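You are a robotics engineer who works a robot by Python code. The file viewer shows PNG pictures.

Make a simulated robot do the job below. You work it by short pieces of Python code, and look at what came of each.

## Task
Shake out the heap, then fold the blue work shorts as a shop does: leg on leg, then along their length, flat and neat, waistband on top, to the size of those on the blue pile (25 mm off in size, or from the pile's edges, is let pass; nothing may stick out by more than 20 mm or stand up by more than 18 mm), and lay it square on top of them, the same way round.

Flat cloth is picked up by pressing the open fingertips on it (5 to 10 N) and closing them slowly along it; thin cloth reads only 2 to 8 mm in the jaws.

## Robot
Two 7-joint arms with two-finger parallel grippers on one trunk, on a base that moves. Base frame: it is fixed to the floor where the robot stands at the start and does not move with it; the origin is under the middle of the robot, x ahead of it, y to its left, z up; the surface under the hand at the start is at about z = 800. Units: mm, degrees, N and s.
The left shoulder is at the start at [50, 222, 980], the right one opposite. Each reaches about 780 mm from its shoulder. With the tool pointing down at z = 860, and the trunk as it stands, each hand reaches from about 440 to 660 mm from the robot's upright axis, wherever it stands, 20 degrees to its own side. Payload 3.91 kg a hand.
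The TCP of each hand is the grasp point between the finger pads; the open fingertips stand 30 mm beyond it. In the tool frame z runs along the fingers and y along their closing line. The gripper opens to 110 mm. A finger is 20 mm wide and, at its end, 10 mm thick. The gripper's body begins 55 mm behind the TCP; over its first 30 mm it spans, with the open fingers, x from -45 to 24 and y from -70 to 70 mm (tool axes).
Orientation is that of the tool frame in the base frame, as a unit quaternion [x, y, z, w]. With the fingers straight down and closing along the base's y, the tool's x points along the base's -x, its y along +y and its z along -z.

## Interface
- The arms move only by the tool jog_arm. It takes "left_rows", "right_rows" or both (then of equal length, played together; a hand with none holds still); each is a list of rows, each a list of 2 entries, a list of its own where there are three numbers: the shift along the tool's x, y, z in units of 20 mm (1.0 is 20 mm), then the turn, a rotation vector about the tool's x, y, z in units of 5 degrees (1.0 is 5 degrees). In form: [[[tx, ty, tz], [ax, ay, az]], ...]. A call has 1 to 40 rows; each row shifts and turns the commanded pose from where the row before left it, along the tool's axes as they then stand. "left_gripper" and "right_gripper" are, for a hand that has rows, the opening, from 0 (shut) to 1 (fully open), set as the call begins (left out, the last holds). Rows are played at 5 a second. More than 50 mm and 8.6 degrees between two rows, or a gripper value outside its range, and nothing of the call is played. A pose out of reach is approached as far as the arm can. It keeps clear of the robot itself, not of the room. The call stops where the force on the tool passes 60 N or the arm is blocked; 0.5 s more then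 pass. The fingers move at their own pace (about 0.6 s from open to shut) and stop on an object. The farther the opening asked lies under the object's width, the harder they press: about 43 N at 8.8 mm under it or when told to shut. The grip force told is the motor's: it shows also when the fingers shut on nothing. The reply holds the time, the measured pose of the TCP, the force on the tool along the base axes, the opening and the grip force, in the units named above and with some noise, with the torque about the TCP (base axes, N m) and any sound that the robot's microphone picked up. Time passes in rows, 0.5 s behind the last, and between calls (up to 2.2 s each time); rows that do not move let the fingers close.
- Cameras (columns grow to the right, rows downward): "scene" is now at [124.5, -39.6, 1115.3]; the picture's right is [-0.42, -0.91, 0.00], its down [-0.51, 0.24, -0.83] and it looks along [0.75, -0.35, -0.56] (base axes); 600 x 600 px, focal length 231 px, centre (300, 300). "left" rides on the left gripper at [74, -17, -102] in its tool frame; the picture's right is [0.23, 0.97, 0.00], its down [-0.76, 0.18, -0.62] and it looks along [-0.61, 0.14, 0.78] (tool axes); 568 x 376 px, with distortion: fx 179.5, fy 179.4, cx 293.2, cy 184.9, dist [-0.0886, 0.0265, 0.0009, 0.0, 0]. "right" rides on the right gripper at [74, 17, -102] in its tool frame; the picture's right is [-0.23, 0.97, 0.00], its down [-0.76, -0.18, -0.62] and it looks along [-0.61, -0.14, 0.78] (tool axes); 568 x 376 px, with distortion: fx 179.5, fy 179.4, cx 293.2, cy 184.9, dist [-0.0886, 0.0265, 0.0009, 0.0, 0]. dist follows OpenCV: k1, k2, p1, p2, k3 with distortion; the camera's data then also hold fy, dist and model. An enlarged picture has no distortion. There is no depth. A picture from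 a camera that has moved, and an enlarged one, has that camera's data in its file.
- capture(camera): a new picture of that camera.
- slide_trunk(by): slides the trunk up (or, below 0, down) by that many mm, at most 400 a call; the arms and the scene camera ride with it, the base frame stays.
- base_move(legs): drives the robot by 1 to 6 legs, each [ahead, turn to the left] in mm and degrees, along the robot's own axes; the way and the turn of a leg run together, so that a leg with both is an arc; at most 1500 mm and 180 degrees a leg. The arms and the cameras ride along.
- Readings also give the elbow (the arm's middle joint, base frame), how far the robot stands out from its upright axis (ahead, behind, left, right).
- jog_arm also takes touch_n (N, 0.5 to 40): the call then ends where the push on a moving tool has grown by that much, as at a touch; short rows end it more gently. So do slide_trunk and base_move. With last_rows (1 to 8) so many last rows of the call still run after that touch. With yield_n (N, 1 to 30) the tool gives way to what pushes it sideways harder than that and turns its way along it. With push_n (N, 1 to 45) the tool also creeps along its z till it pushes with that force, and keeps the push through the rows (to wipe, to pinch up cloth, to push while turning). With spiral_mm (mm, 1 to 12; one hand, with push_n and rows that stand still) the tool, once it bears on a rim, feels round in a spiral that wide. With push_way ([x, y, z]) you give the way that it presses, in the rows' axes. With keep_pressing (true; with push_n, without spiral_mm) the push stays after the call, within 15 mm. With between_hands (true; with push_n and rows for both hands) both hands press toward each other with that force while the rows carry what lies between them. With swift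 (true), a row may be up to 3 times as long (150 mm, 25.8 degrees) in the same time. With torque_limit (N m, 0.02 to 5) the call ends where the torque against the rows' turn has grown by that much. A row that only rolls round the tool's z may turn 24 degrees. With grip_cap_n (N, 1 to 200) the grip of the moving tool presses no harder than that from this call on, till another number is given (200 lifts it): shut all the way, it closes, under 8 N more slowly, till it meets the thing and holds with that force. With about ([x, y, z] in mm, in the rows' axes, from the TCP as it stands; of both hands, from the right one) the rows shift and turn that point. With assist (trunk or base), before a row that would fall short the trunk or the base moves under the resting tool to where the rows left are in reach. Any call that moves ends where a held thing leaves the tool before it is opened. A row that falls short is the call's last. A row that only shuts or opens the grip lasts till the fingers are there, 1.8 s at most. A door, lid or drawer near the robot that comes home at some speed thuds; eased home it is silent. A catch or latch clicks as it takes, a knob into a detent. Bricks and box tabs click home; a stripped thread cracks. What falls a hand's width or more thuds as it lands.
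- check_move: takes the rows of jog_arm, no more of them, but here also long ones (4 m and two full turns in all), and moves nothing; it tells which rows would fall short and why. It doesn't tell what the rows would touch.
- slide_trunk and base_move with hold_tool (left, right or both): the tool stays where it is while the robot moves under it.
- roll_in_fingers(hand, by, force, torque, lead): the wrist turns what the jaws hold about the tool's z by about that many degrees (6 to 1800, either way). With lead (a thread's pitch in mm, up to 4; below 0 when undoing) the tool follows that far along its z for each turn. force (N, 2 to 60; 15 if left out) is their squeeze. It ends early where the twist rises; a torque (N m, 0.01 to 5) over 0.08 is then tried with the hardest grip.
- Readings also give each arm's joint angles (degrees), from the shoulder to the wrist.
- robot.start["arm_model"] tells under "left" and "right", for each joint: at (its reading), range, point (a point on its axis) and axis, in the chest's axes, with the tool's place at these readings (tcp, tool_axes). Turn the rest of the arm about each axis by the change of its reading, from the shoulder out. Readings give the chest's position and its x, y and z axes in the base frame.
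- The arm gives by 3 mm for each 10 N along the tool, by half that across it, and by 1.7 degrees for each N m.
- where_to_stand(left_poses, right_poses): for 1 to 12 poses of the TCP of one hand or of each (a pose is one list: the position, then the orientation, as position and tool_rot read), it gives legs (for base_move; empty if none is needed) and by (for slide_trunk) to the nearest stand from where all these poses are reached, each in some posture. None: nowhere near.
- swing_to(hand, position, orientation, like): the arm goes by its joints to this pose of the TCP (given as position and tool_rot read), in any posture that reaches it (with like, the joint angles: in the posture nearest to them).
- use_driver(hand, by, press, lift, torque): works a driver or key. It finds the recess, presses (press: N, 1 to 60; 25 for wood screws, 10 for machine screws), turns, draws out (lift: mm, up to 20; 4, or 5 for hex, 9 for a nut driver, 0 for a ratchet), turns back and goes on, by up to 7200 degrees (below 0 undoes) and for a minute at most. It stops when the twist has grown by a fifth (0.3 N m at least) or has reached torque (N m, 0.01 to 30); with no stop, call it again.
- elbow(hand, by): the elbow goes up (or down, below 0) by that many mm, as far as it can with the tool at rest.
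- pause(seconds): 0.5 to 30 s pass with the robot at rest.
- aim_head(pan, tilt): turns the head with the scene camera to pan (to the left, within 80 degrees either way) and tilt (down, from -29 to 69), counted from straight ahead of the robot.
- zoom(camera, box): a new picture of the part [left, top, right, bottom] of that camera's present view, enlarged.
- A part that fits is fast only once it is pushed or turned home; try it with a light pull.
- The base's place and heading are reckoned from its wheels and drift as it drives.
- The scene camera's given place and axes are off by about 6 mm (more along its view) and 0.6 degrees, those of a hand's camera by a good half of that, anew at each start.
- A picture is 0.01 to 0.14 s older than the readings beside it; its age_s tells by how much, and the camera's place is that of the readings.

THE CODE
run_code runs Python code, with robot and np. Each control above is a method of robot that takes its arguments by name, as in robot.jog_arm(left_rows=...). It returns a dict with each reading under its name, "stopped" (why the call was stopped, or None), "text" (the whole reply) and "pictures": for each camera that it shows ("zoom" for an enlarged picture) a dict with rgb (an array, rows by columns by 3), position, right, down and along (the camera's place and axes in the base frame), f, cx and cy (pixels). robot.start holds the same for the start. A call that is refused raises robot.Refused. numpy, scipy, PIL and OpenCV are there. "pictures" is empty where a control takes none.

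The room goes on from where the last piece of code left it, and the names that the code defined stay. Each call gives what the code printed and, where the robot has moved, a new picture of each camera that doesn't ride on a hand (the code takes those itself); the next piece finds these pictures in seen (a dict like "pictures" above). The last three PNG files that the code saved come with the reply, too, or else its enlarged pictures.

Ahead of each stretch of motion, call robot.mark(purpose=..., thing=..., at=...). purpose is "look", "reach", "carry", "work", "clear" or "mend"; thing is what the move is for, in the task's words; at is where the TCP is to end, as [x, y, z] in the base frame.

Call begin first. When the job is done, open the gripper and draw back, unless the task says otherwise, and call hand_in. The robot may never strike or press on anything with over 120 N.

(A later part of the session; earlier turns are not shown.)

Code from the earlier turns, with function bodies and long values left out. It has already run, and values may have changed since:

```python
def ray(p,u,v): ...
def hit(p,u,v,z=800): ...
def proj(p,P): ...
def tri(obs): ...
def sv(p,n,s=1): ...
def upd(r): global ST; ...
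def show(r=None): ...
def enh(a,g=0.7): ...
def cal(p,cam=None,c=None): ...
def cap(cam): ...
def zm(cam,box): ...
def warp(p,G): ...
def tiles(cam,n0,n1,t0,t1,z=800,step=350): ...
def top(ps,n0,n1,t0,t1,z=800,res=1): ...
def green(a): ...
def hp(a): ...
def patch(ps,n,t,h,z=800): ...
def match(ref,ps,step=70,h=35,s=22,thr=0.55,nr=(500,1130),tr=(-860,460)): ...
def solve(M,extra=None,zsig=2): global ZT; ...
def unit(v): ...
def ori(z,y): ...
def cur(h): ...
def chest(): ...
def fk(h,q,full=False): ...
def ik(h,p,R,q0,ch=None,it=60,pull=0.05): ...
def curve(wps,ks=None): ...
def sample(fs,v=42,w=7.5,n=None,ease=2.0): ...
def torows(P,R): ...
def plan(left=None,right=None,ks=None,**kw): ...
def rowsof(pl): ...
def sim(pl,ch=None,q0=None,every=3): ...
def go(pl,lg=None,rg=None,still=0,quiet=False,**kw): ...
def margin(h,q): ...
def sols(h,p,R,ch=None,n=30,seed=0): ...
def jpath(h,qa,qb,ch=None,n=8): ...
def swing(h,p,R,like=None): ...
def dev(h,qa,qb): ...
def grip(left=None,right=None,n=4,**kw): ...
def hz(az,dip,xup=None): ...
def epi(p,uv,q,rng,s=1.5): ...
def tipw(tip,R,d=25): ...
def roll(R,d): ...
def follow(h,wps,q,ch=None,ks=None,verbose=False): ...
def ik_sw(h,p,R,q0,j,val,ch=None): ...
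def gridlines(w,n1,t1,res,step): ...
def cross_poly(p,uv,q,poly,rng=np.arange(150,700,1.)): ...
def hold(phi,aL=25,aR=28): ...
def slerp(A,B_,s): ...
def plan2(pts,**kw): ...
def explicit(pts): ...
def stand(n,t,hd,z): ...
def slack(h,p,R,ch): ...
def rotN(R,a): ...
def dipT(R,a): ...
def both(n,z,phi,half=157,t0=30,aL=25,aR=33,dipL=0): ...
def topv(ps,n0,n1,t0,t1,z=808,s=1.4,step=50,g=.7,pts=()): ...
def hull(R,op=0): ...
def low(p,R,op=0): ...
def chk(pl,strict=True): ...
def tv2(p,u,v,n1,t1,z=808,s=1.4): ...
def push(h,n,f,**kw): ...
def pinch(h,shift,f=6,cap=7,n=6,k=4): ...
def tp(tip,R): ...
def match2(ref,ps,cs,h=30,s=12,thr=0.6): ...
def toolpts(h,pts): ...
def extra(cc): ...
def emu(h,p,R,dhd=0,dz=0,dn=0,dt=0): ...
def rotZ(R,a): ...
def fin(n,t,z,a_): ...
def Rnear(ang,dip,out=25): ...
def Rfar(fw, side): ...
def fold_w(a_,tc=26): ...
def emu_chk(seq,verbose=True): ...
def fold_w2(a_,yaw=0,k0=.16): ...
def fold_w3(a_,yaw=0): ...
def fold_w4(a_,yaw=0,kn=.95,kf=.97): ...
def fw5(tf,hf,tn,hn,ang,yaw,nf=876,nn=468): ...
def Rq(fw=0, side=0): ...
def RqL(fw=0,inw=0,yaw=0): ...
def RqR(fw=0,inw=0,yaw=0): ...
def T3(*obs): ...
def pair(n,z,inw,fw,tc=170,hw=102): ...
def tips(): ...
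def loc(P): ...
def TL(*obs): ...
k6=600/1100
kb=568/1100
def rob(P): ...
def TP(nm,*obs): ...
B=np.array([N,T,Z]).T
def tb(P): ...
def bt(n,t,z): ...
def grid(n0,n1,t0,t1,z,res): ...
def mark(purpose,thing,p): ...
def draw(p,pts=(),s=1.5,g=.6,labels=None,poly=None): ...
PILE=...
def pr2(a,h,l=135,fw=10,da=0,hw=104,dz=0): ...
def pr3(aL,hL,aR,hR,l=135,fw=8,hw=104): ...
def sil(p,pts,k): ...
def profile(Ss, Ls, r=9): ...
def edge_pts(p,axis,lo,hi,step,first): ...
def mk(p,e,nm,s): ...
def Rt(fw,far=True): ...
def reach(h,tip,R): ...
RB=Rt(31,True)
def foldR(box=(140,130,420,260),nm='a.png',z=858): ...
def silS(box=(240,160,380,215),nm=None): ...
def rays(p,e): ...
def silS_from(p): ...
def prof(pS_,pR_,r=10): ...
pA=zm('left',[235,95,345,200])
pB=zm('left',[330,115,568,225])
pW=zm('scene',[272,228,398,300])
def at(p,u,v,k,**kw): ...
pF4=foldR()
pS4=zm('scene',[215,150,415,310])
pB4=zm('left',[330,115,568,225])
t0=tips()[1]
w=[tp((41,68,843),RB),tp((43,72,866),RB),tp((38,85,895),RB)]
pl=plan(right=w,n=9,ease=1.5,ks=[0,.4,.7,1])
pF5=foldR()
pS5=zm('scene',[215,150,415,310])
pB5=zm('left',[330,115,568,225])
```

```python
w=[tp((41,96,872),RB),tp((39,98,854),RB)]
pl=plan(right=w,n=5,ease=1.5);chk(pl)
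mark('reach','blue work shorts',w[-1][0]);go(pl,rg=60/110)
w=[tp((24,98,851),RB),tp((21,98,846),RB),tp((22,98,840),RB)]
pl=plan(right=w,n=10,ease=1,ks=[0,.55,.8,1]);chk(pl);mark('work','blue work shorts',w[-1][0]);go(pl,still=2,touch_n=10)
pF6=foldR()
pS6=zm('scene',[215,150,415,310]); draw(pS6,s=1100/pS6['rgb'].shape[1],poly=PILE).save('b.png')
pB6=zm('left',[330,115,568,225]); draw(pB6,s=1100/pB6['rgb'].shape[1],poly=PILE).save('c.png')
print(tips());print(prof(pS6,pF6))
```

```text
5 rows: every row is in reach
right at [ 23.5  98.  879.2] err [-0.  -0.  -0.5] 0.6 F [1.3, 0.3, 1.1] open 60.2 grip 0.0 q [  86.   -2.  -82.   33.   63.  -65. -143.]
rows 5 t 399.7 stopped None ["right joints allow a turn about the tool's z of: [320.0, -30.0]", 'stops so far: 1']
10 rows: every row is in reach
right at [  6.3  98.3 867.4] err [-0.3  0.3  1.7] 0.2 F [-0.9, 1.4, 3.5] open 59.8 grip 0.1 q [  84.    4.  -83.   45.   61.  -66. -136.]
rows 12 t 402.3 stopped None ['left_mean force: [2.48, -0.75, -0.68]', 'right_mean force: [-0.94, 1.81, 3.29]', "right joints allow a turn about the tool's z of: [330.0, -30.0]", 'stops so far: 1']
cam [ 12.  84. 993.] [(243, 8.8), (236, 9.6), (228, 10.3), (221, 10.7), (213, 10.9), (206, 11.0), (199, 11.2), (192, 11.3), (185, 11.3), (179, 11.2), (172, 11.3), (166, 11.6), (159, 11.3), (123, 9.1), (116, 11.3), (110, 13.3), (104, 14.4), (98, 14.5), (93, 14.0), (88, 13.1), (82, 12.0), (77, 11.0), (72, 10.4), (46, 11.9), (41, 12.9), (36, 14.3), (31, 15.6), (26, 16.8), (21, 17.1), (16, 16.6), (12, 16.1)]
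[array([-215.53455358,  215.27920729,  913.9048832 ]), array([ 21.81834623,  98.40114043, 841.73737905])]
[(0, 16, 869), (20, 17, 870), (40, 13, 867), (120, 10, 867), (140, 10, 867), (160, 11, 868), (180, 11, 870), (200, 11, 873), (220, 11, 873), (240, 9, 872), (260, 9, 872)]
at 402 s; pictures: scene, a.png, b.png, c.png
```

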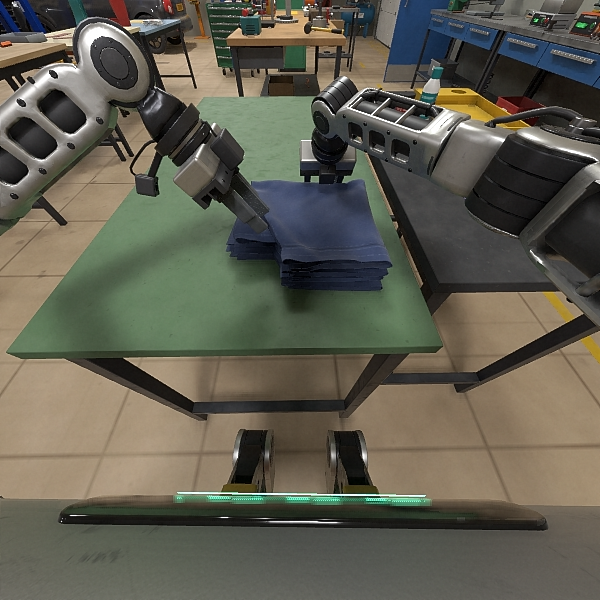

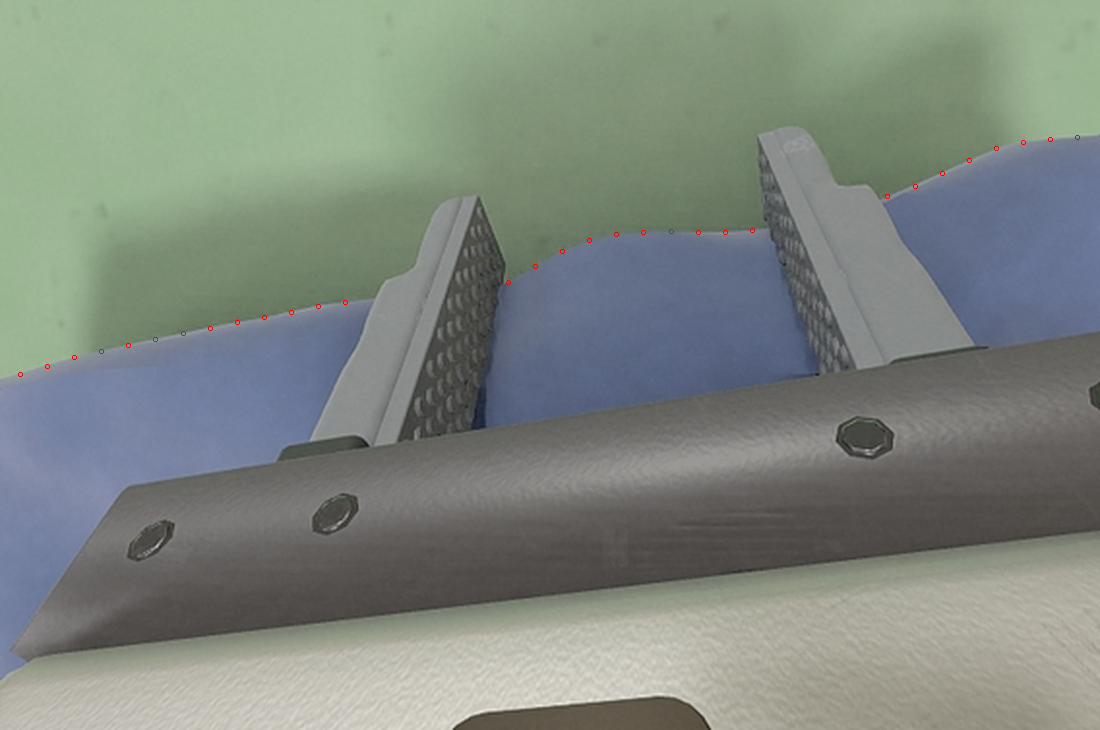

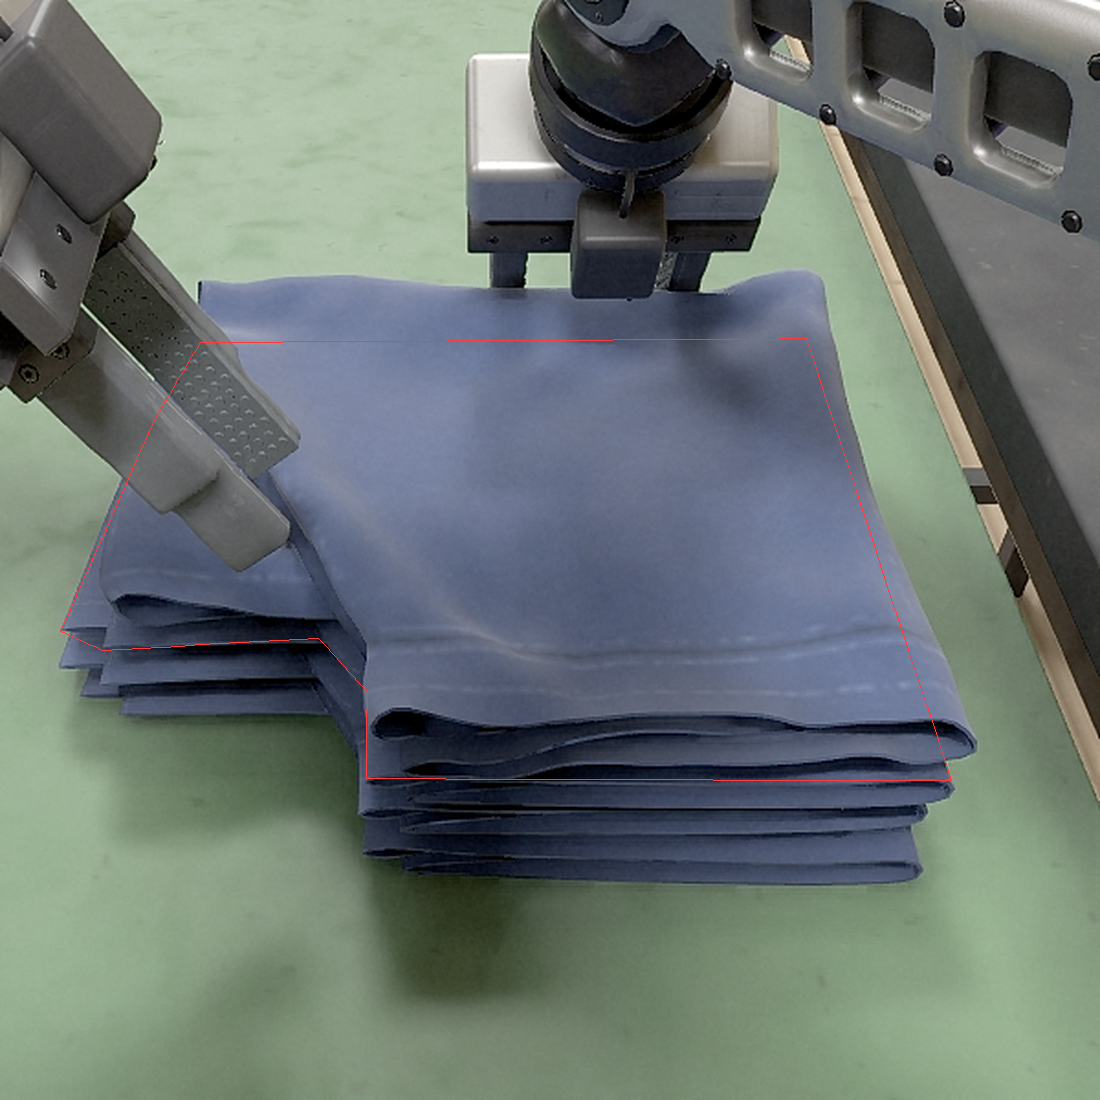

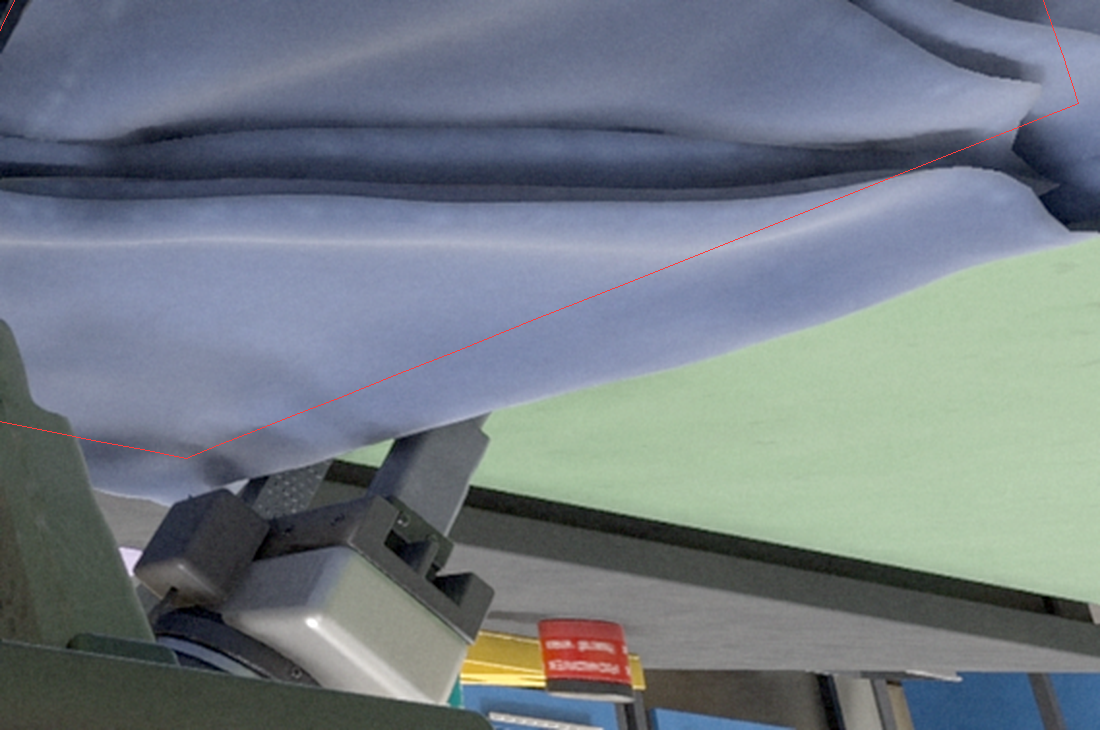

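```python
w=[tp((39,97,840),RB),tp((42,95,866),RB),tp((36,95,897),RB)]
pl=plan(right=w,n=10,ease=1.5,ks=[0,.45,.72,1]);chk(pl);mark('clear','blue work shorts',w[-1][0]);go(pl,still=1)
pF7=foldR((140,125,440,260))
pS7=zm('scene',[215,150,415,310]); draw(pS7,s=1100/pS7['rgb'].shape[1],poly=PILE).save('b.png')
pB7=zm('left',[330,115,568,225]); draw(pB7,s=1100/pB7['rgb'].shape[1],poly=PILE).save('c.png')
print(prof(pS7,pF7))
```

```text
10 rows: every row is in reach
right at [ 21.3  94.7 921. ] err [ 0.7 -0.3 -1.7] 0.3 F [-1.1, 0.4, -0.9] open 60.2 grip 0.0 q [  89.    0.  -80.   36.   63.  -70. -144.]
rows 11 t 404.7 stopped None ["right joints allow a turn about the tool's z of: [320.0, -30.0]", 'stops so far: 1']
cam [  28.   80. 1047.] [(275, 6.2), (263, 7.7), (252, 8.3), (242, 9.1), (231, 10.6), (220, 11.8), (210, 12.6), (200, 13.2), (190, 13.6), (134, 12.8), (125, 14.0), (116, 16.2), (107, 17.7), (98, 18.1), (90, 18.1), (81, 17.8), (73, 17.6), (65, 17.4), (19, 18.9), (11, 18.3), (4, 16.4), (-3, 12.9)]
[(0, 14, 870), (20, 19, 871), (40, 18, 871), (60, 17, 869), (80, 18, 870), (100, 18, 870), (120, 15, 870), (140, 13, 870), (160, 13, 871), (180, 13, 871), (200, 13, 872), (220, 12, 872), (240, 9, 871), (260, 8, 871)]
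at 405 s; pictures: scene, a.png, b.png, c.png
```

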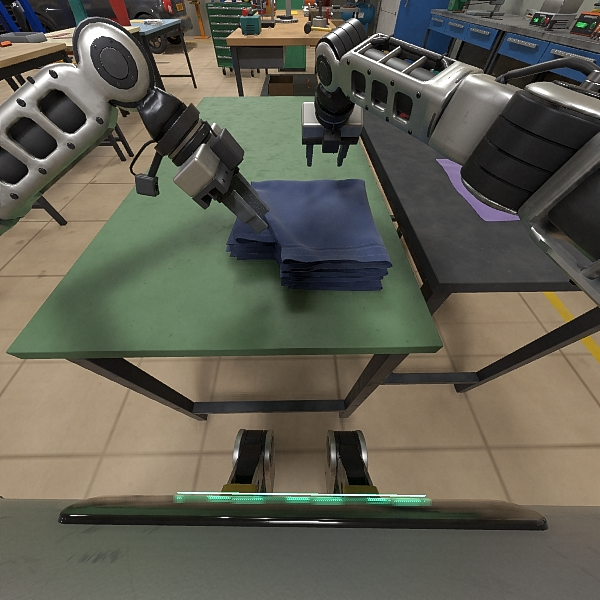

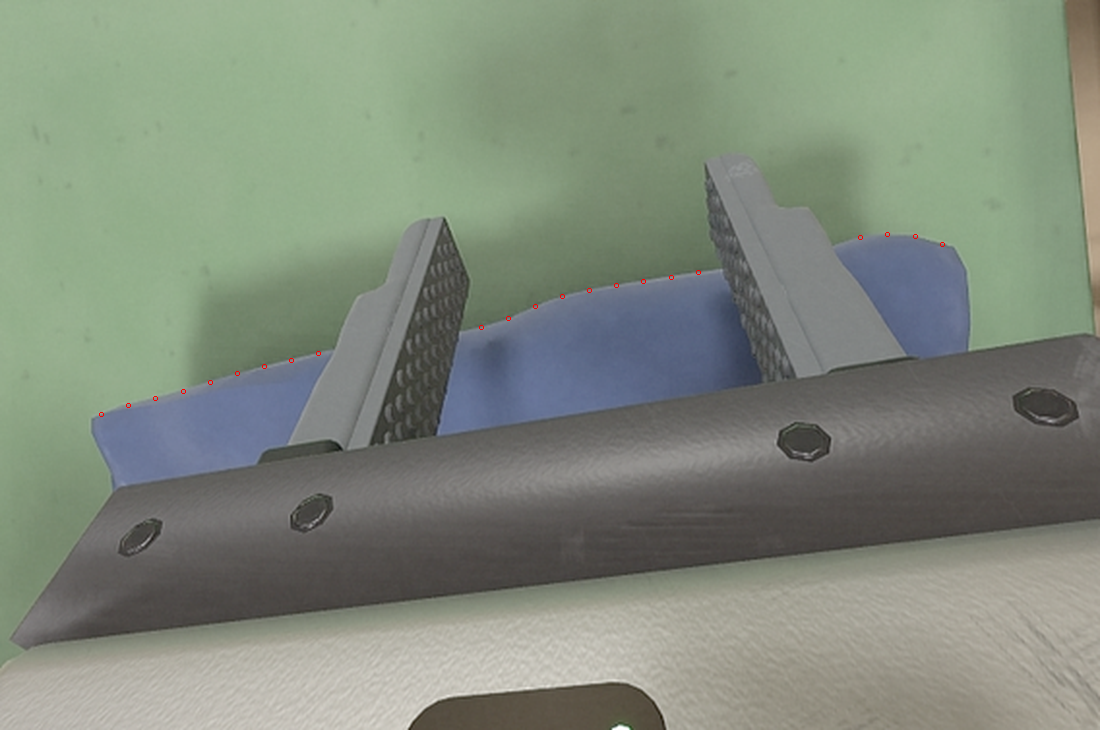

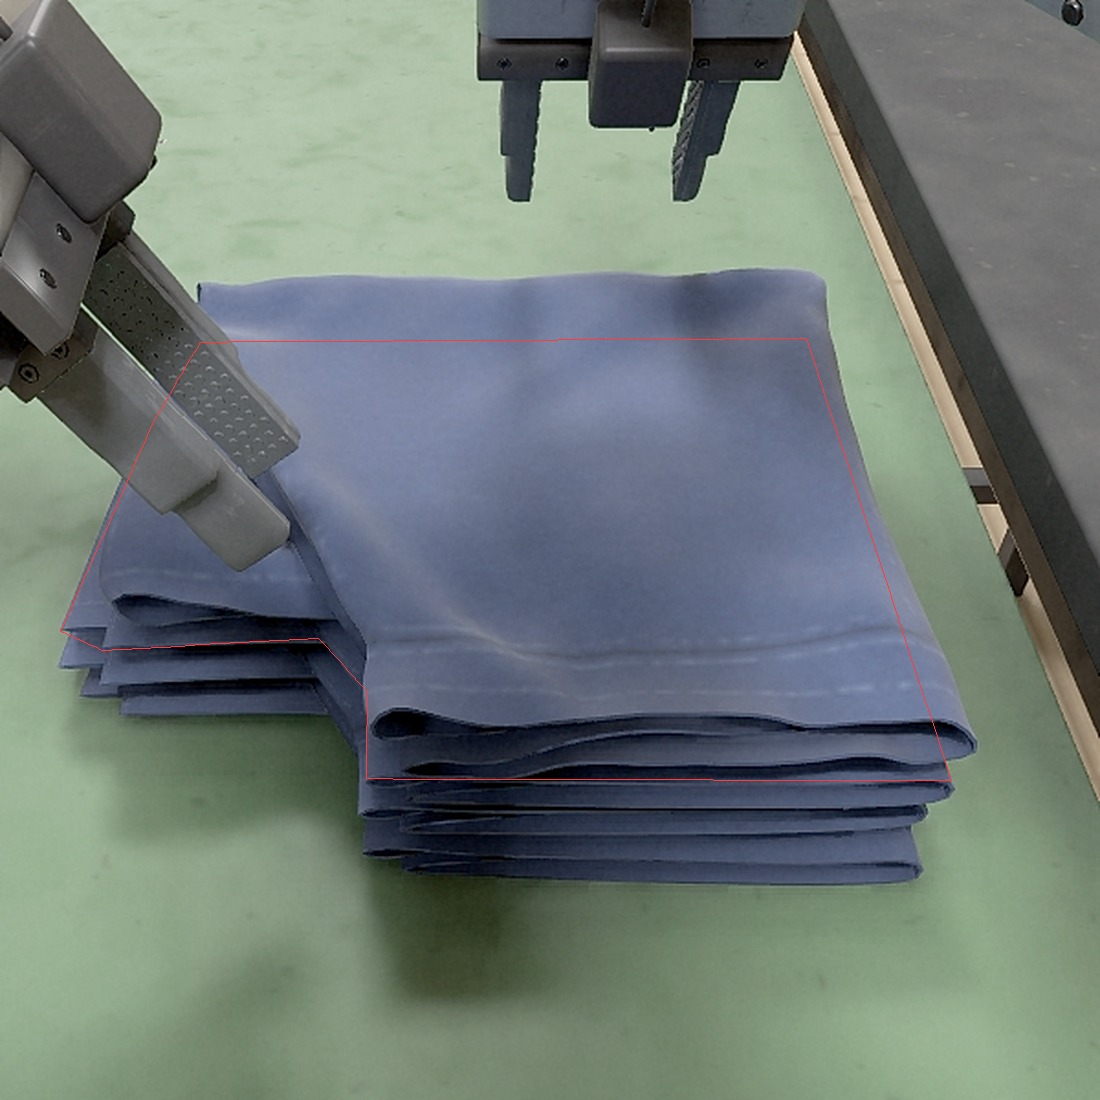

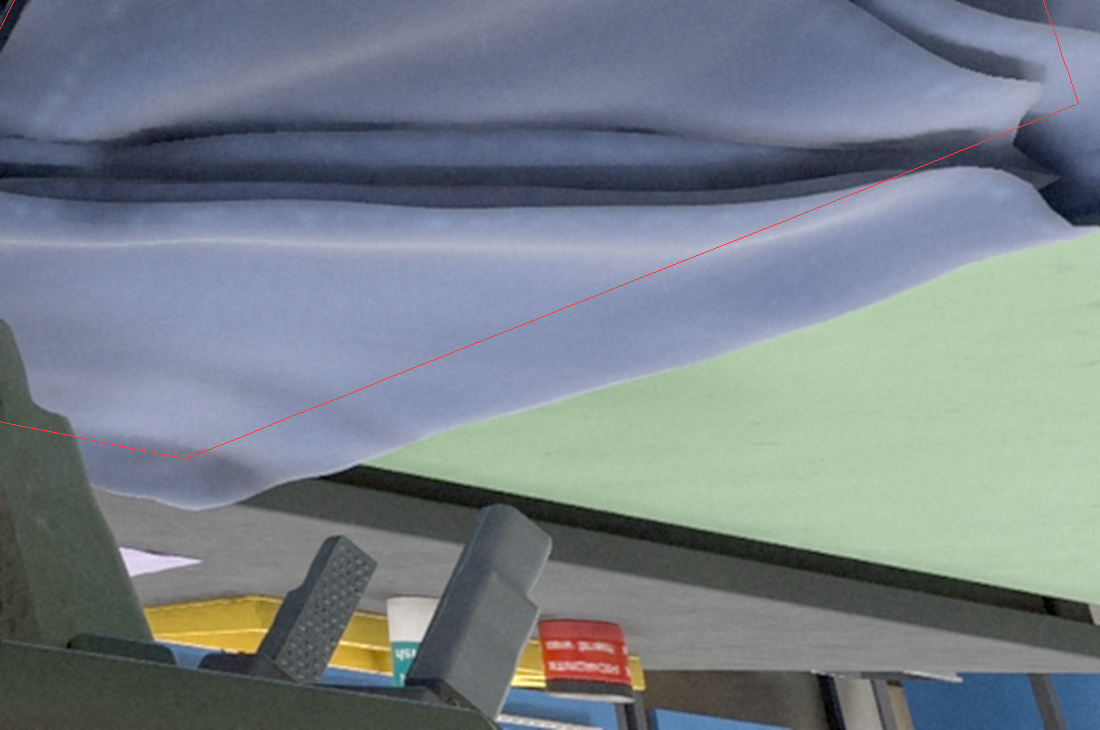

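```python
w=[tp((41,64,872),RB),tp((38,58,855),RB)]
pl=plan(right=w,n=6,ease=1.5);chk(pl)
mark('reach','blue work shorts',w[-1][0]);go(pl)
w=[tp((21,58,852),RB),tp((16,58,849),RB),tp((18,58,843),RB)]
pl=plan(right=w,n=11,ease=1,ks=[0,.6,.82,1]);chk(pl);mark('work','blue work shorts',w[-1][0]);go(pl,still=2,touch_n=12)
pF8=foldR((140,125,440,260))
pS8=zm('scene',[215,150,415,310]); draw(pS8,s=1100/pS8['rgb'].shape[1],poly=PILE).save('b.png')
pB8=zm('left',[330,115,568,225]); draw(pB8,s=1100/pB8['rgb'].shape[1],poly=PILE).save('c.png')
print(tips());print(prof(pS8,pF8))
```

```text
6 rows: every row is in reach
right at [ 21.7  58.4 880.7] err [-0.8  0.4 -0. ] 0.5 F [-0.8, 1.1, -1.0] open 60.2 grip 0.0 q [  86.    6.  -83.   41.   65.  -66. -143.]
rows 6 t 406.3 stopped None ["right joints allow a turn about the tool's z of: [330.0, -30.0]", 'stops so far: 1']
11 rows: every row is in reach
right at [  3.5  57.8 871.1] err [ 0.9 -0.2  2.4] 0.4 F [0.8, 0.8, 5.6] open 59.8 grip 0.1 q [  84.   12.  -84.   52.   62.  -67. -136.]
rows 13 t 409.1 stopped None ['left_mean force: [1.97, -0.7, -1.44]', 'right_mean force: [0.95, 1.46, 5.47]', "right joints allow a turn about the tool's z of: [350.0, -40.0]", 'stops so far: 1']
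cam [  9.  43. 997.] [(205, 11.9), (197, 12.3), (188, 12.6), (180, 12.8), (172, 12.7), (165, 12.6), (157, 12.2), (150, 11.6), (142, 11.2), (135, 11.7), (128, 12.7), (120, 13.4), (113, 13.0), (80, 9.2), (74, 9.6), (67, 10.1), (61, 10.6), (55, 10.9), (49, 10.4), (43, 9.7), (37, 9.1), (31, 8.6), (-2, 2.7), (-7, -3.4)]
[array([-215.53455358,  215.27920729,  913.9048832 ]), array([ 19.06712576,  57.79609362, 845.46898454])]
[(0, 3, 869), (60, 11, 871), (80, 9, 871), (100, 11, 868), (120, 13, 867), (140, 11, 870), (160, 12, 871), (180, 13, 872), (200, 12, 874), (220, 12, 873), (240, 12, 871), (260, 12, 870)]
at 409 s; pictures: scene, a.png, b.png, c.png
```

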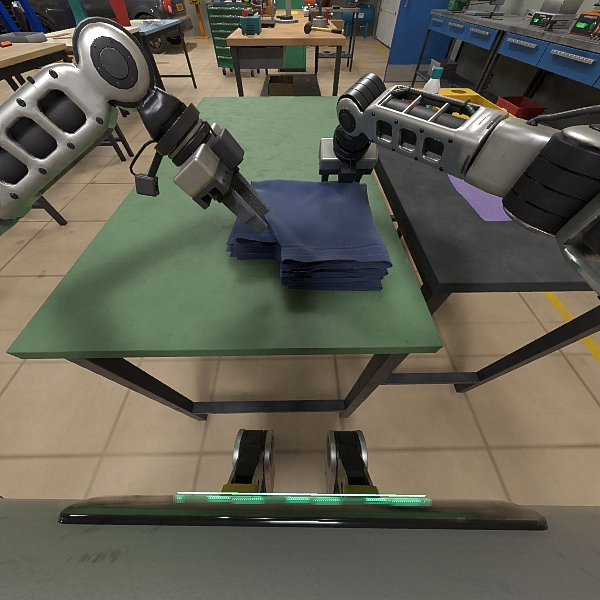

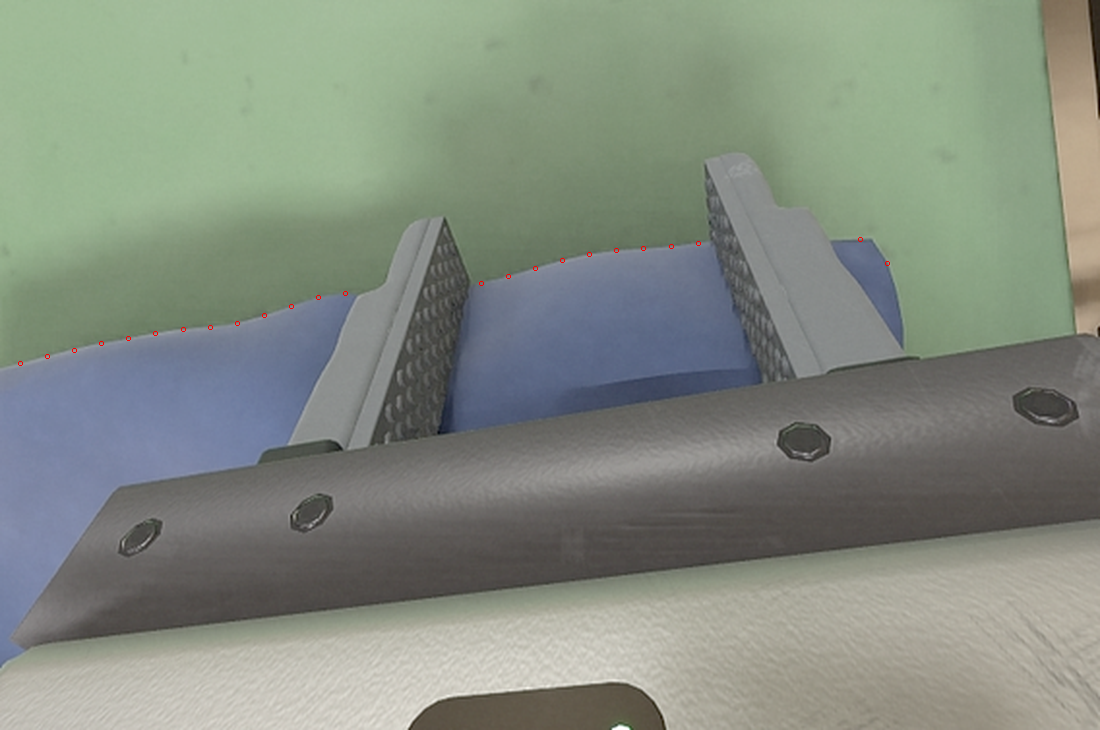

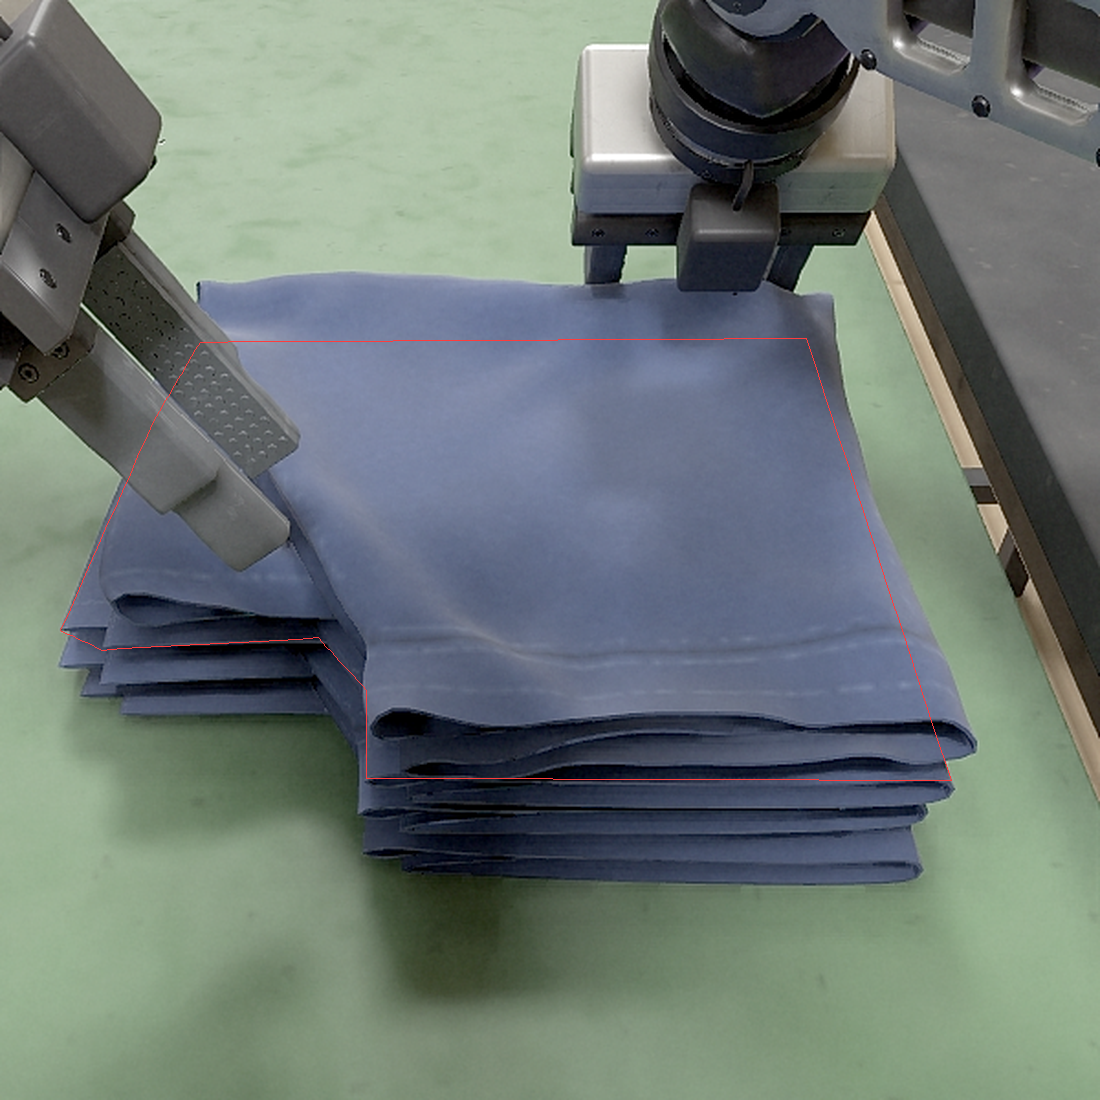

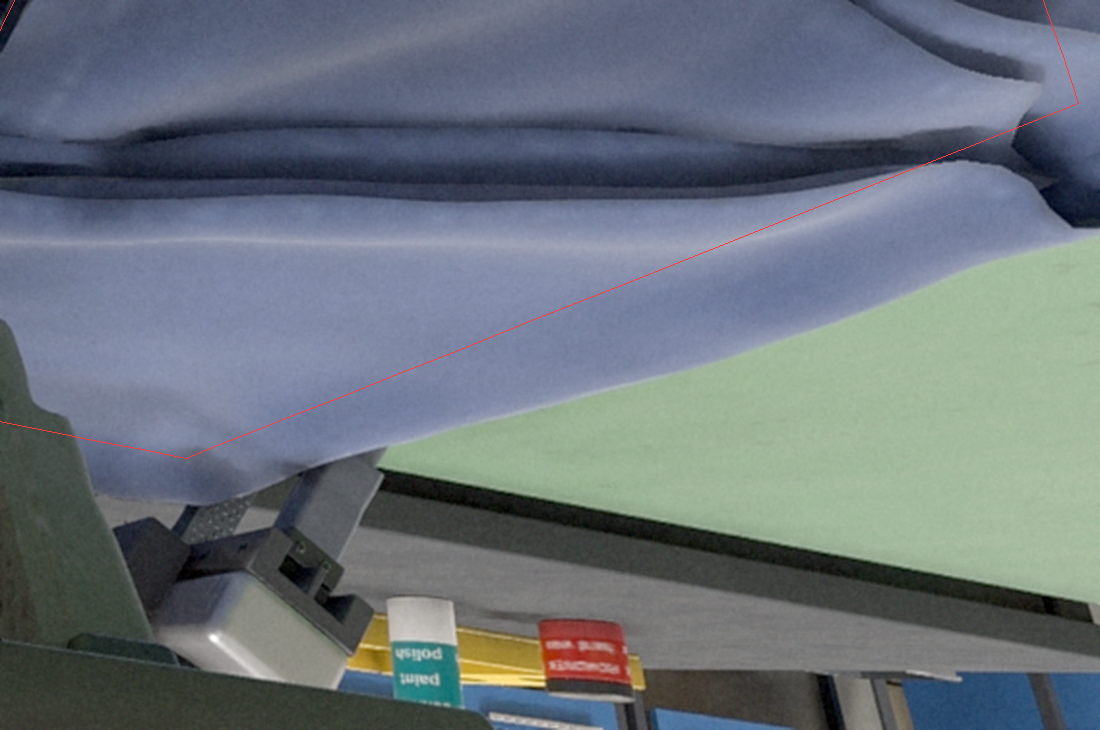

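```python
w=[tp((37,58,843),RB),tp((40,66,868),RB),tp((32,82,900),RB)]
pl=plan(right=w,n=10,ease=1.5,ks=[0,.45,.72,1]);chk(pl);mark('clear','blue work shorts',w[-1][0]);go(pl,rg=88/110,still=1)
pF9=foldR((140,125,440,260))
pS9=zm('scene',[215,150,415,310]); draw(pS9,s=1100/pS9['rgb'].shape[1],poly=PILE).save('b.png')
pB9=zm('left',[330,115,568,225]); draw(pB9,s=1100/pB9['rgb'].shape[1],poly=PILE).save('c.png')
print(prof(pS9,pF9))
```

```text
10 rows: every row is in reach
right at [ 16.3  82.2 923.1] err [-0.3  0.2 -2.6] 0.5 F [0.1, 0.1, 0.1] open 88.0 grip 0.0 q [  90.    4.  -81.   41.   64.  -71. -142.]
rows 11 t 411.6 stopped None ["right joints allow a turn about the tool's z of: [330.0, -30.0]", 'stops so far: 1']
cam [  23.   69. 1049.] [(271, 7.0), (260, 7.9), (249, 8.6), (238, 9.6), (227, 11.0), (216, 12.0), (206, 12.7), (196, 13.4), (138, 13.2), (129, 13.6), (120, 14.5), (111, 14.7), (102, 14.1), (93, 14.3), (85, 14.9), (76, 15.4), (68, 15.7), (59, 15.8), (51, 15.5), (43, 15.1), (35, 14.9)]
[(0, 15, 865), (20, 15, 870), (40, 15, 873), (60, 16, 872), (80, 15, 871), (100, 14, 870), (120, 14, 869), (140, 13, 870), (160, 13, 871), (180, 13, 871), (200, 13, 872), (220, 12, 872), (240, 9, 871), (260, 8, 871)]
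at 412 s; pictures: scene, a.png, b.png, c.png
```

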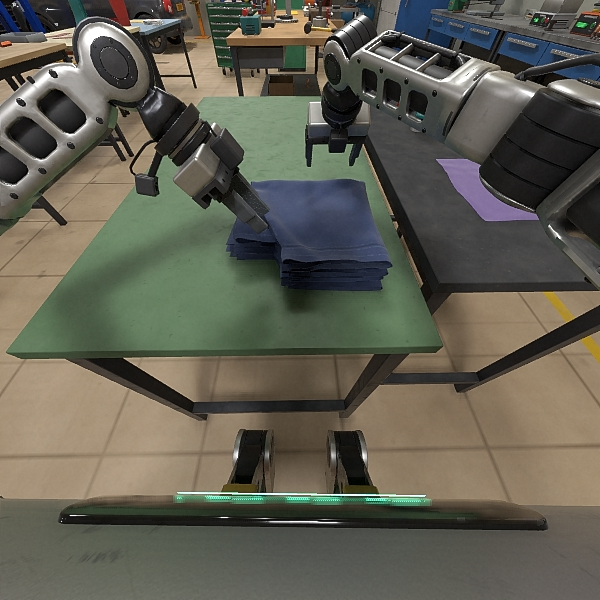

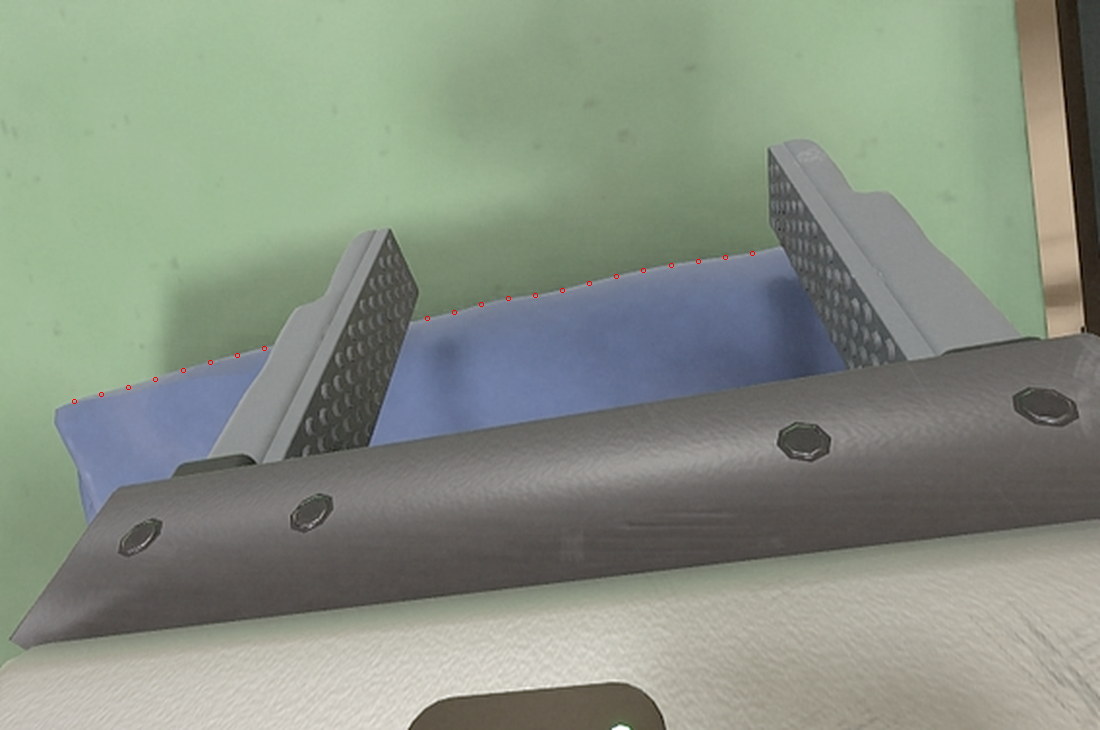

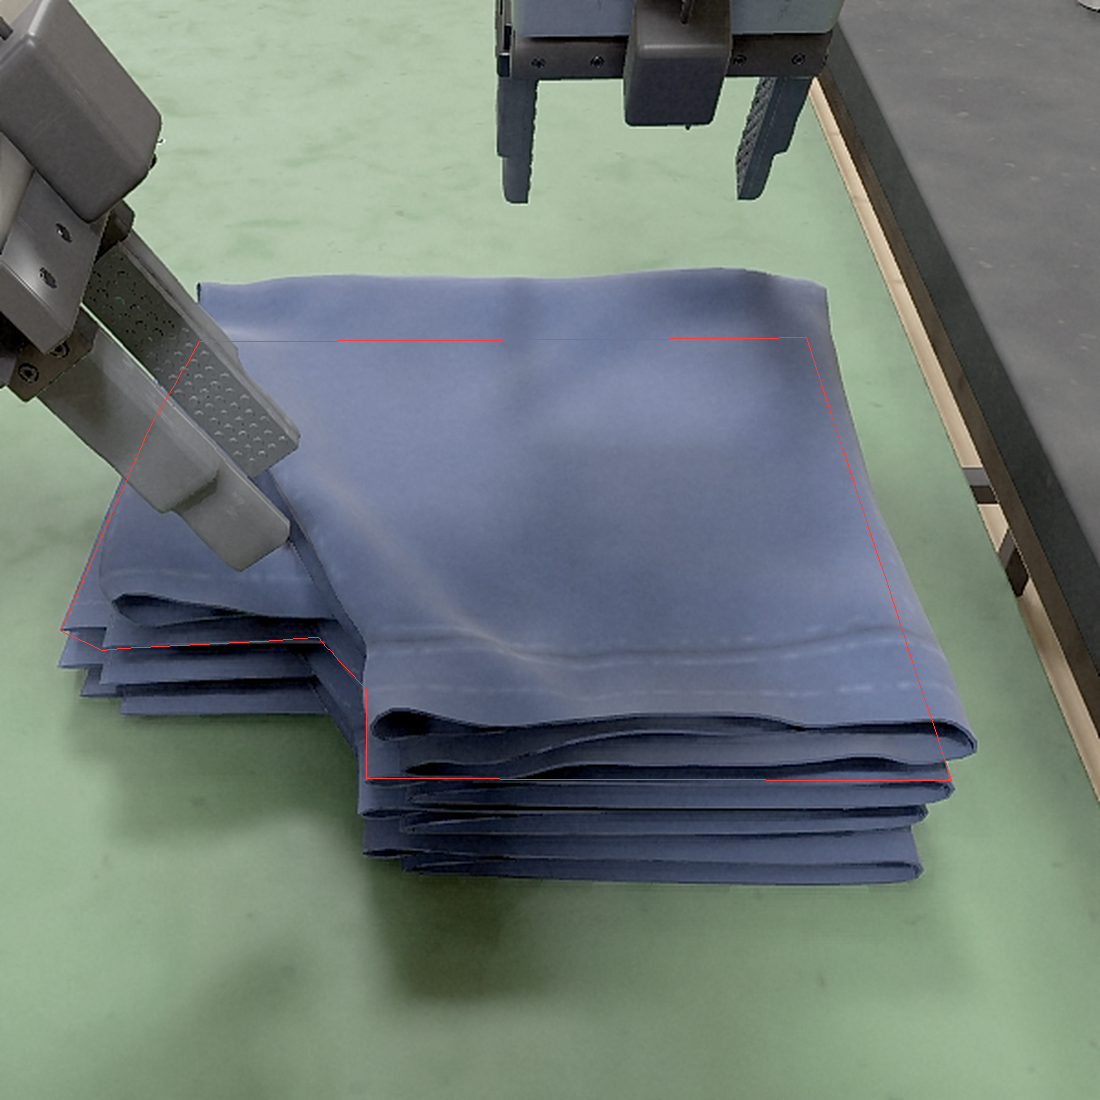

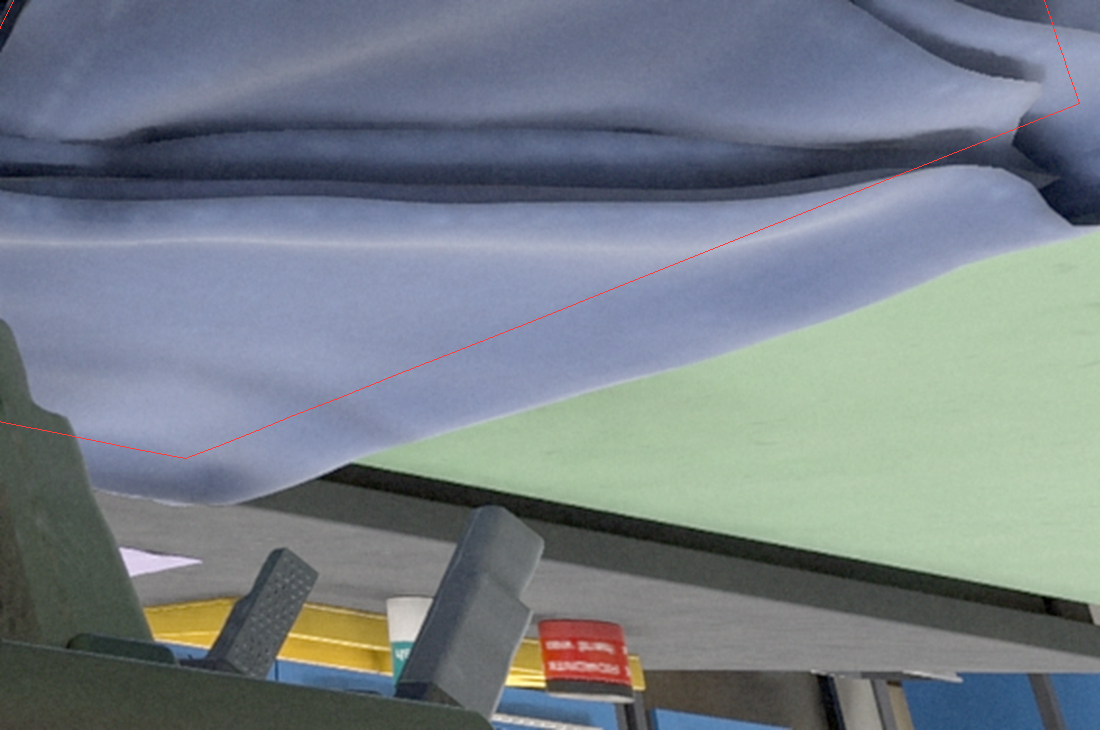

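```python
pC=zm('left',[300,0,568,150]); draw(pC,s=1100/568).save('a.png')
pD=zm('scene',[220,175,300,270]); draw(pD,s=1100/600).save('b.png')
pE=zm('right',[135,200,225,260]); draw(pE,s=1100/568,poly=PILE).save('c.png')
```

```text
at 412 s; pictures: a.png, b.png, c.png
```

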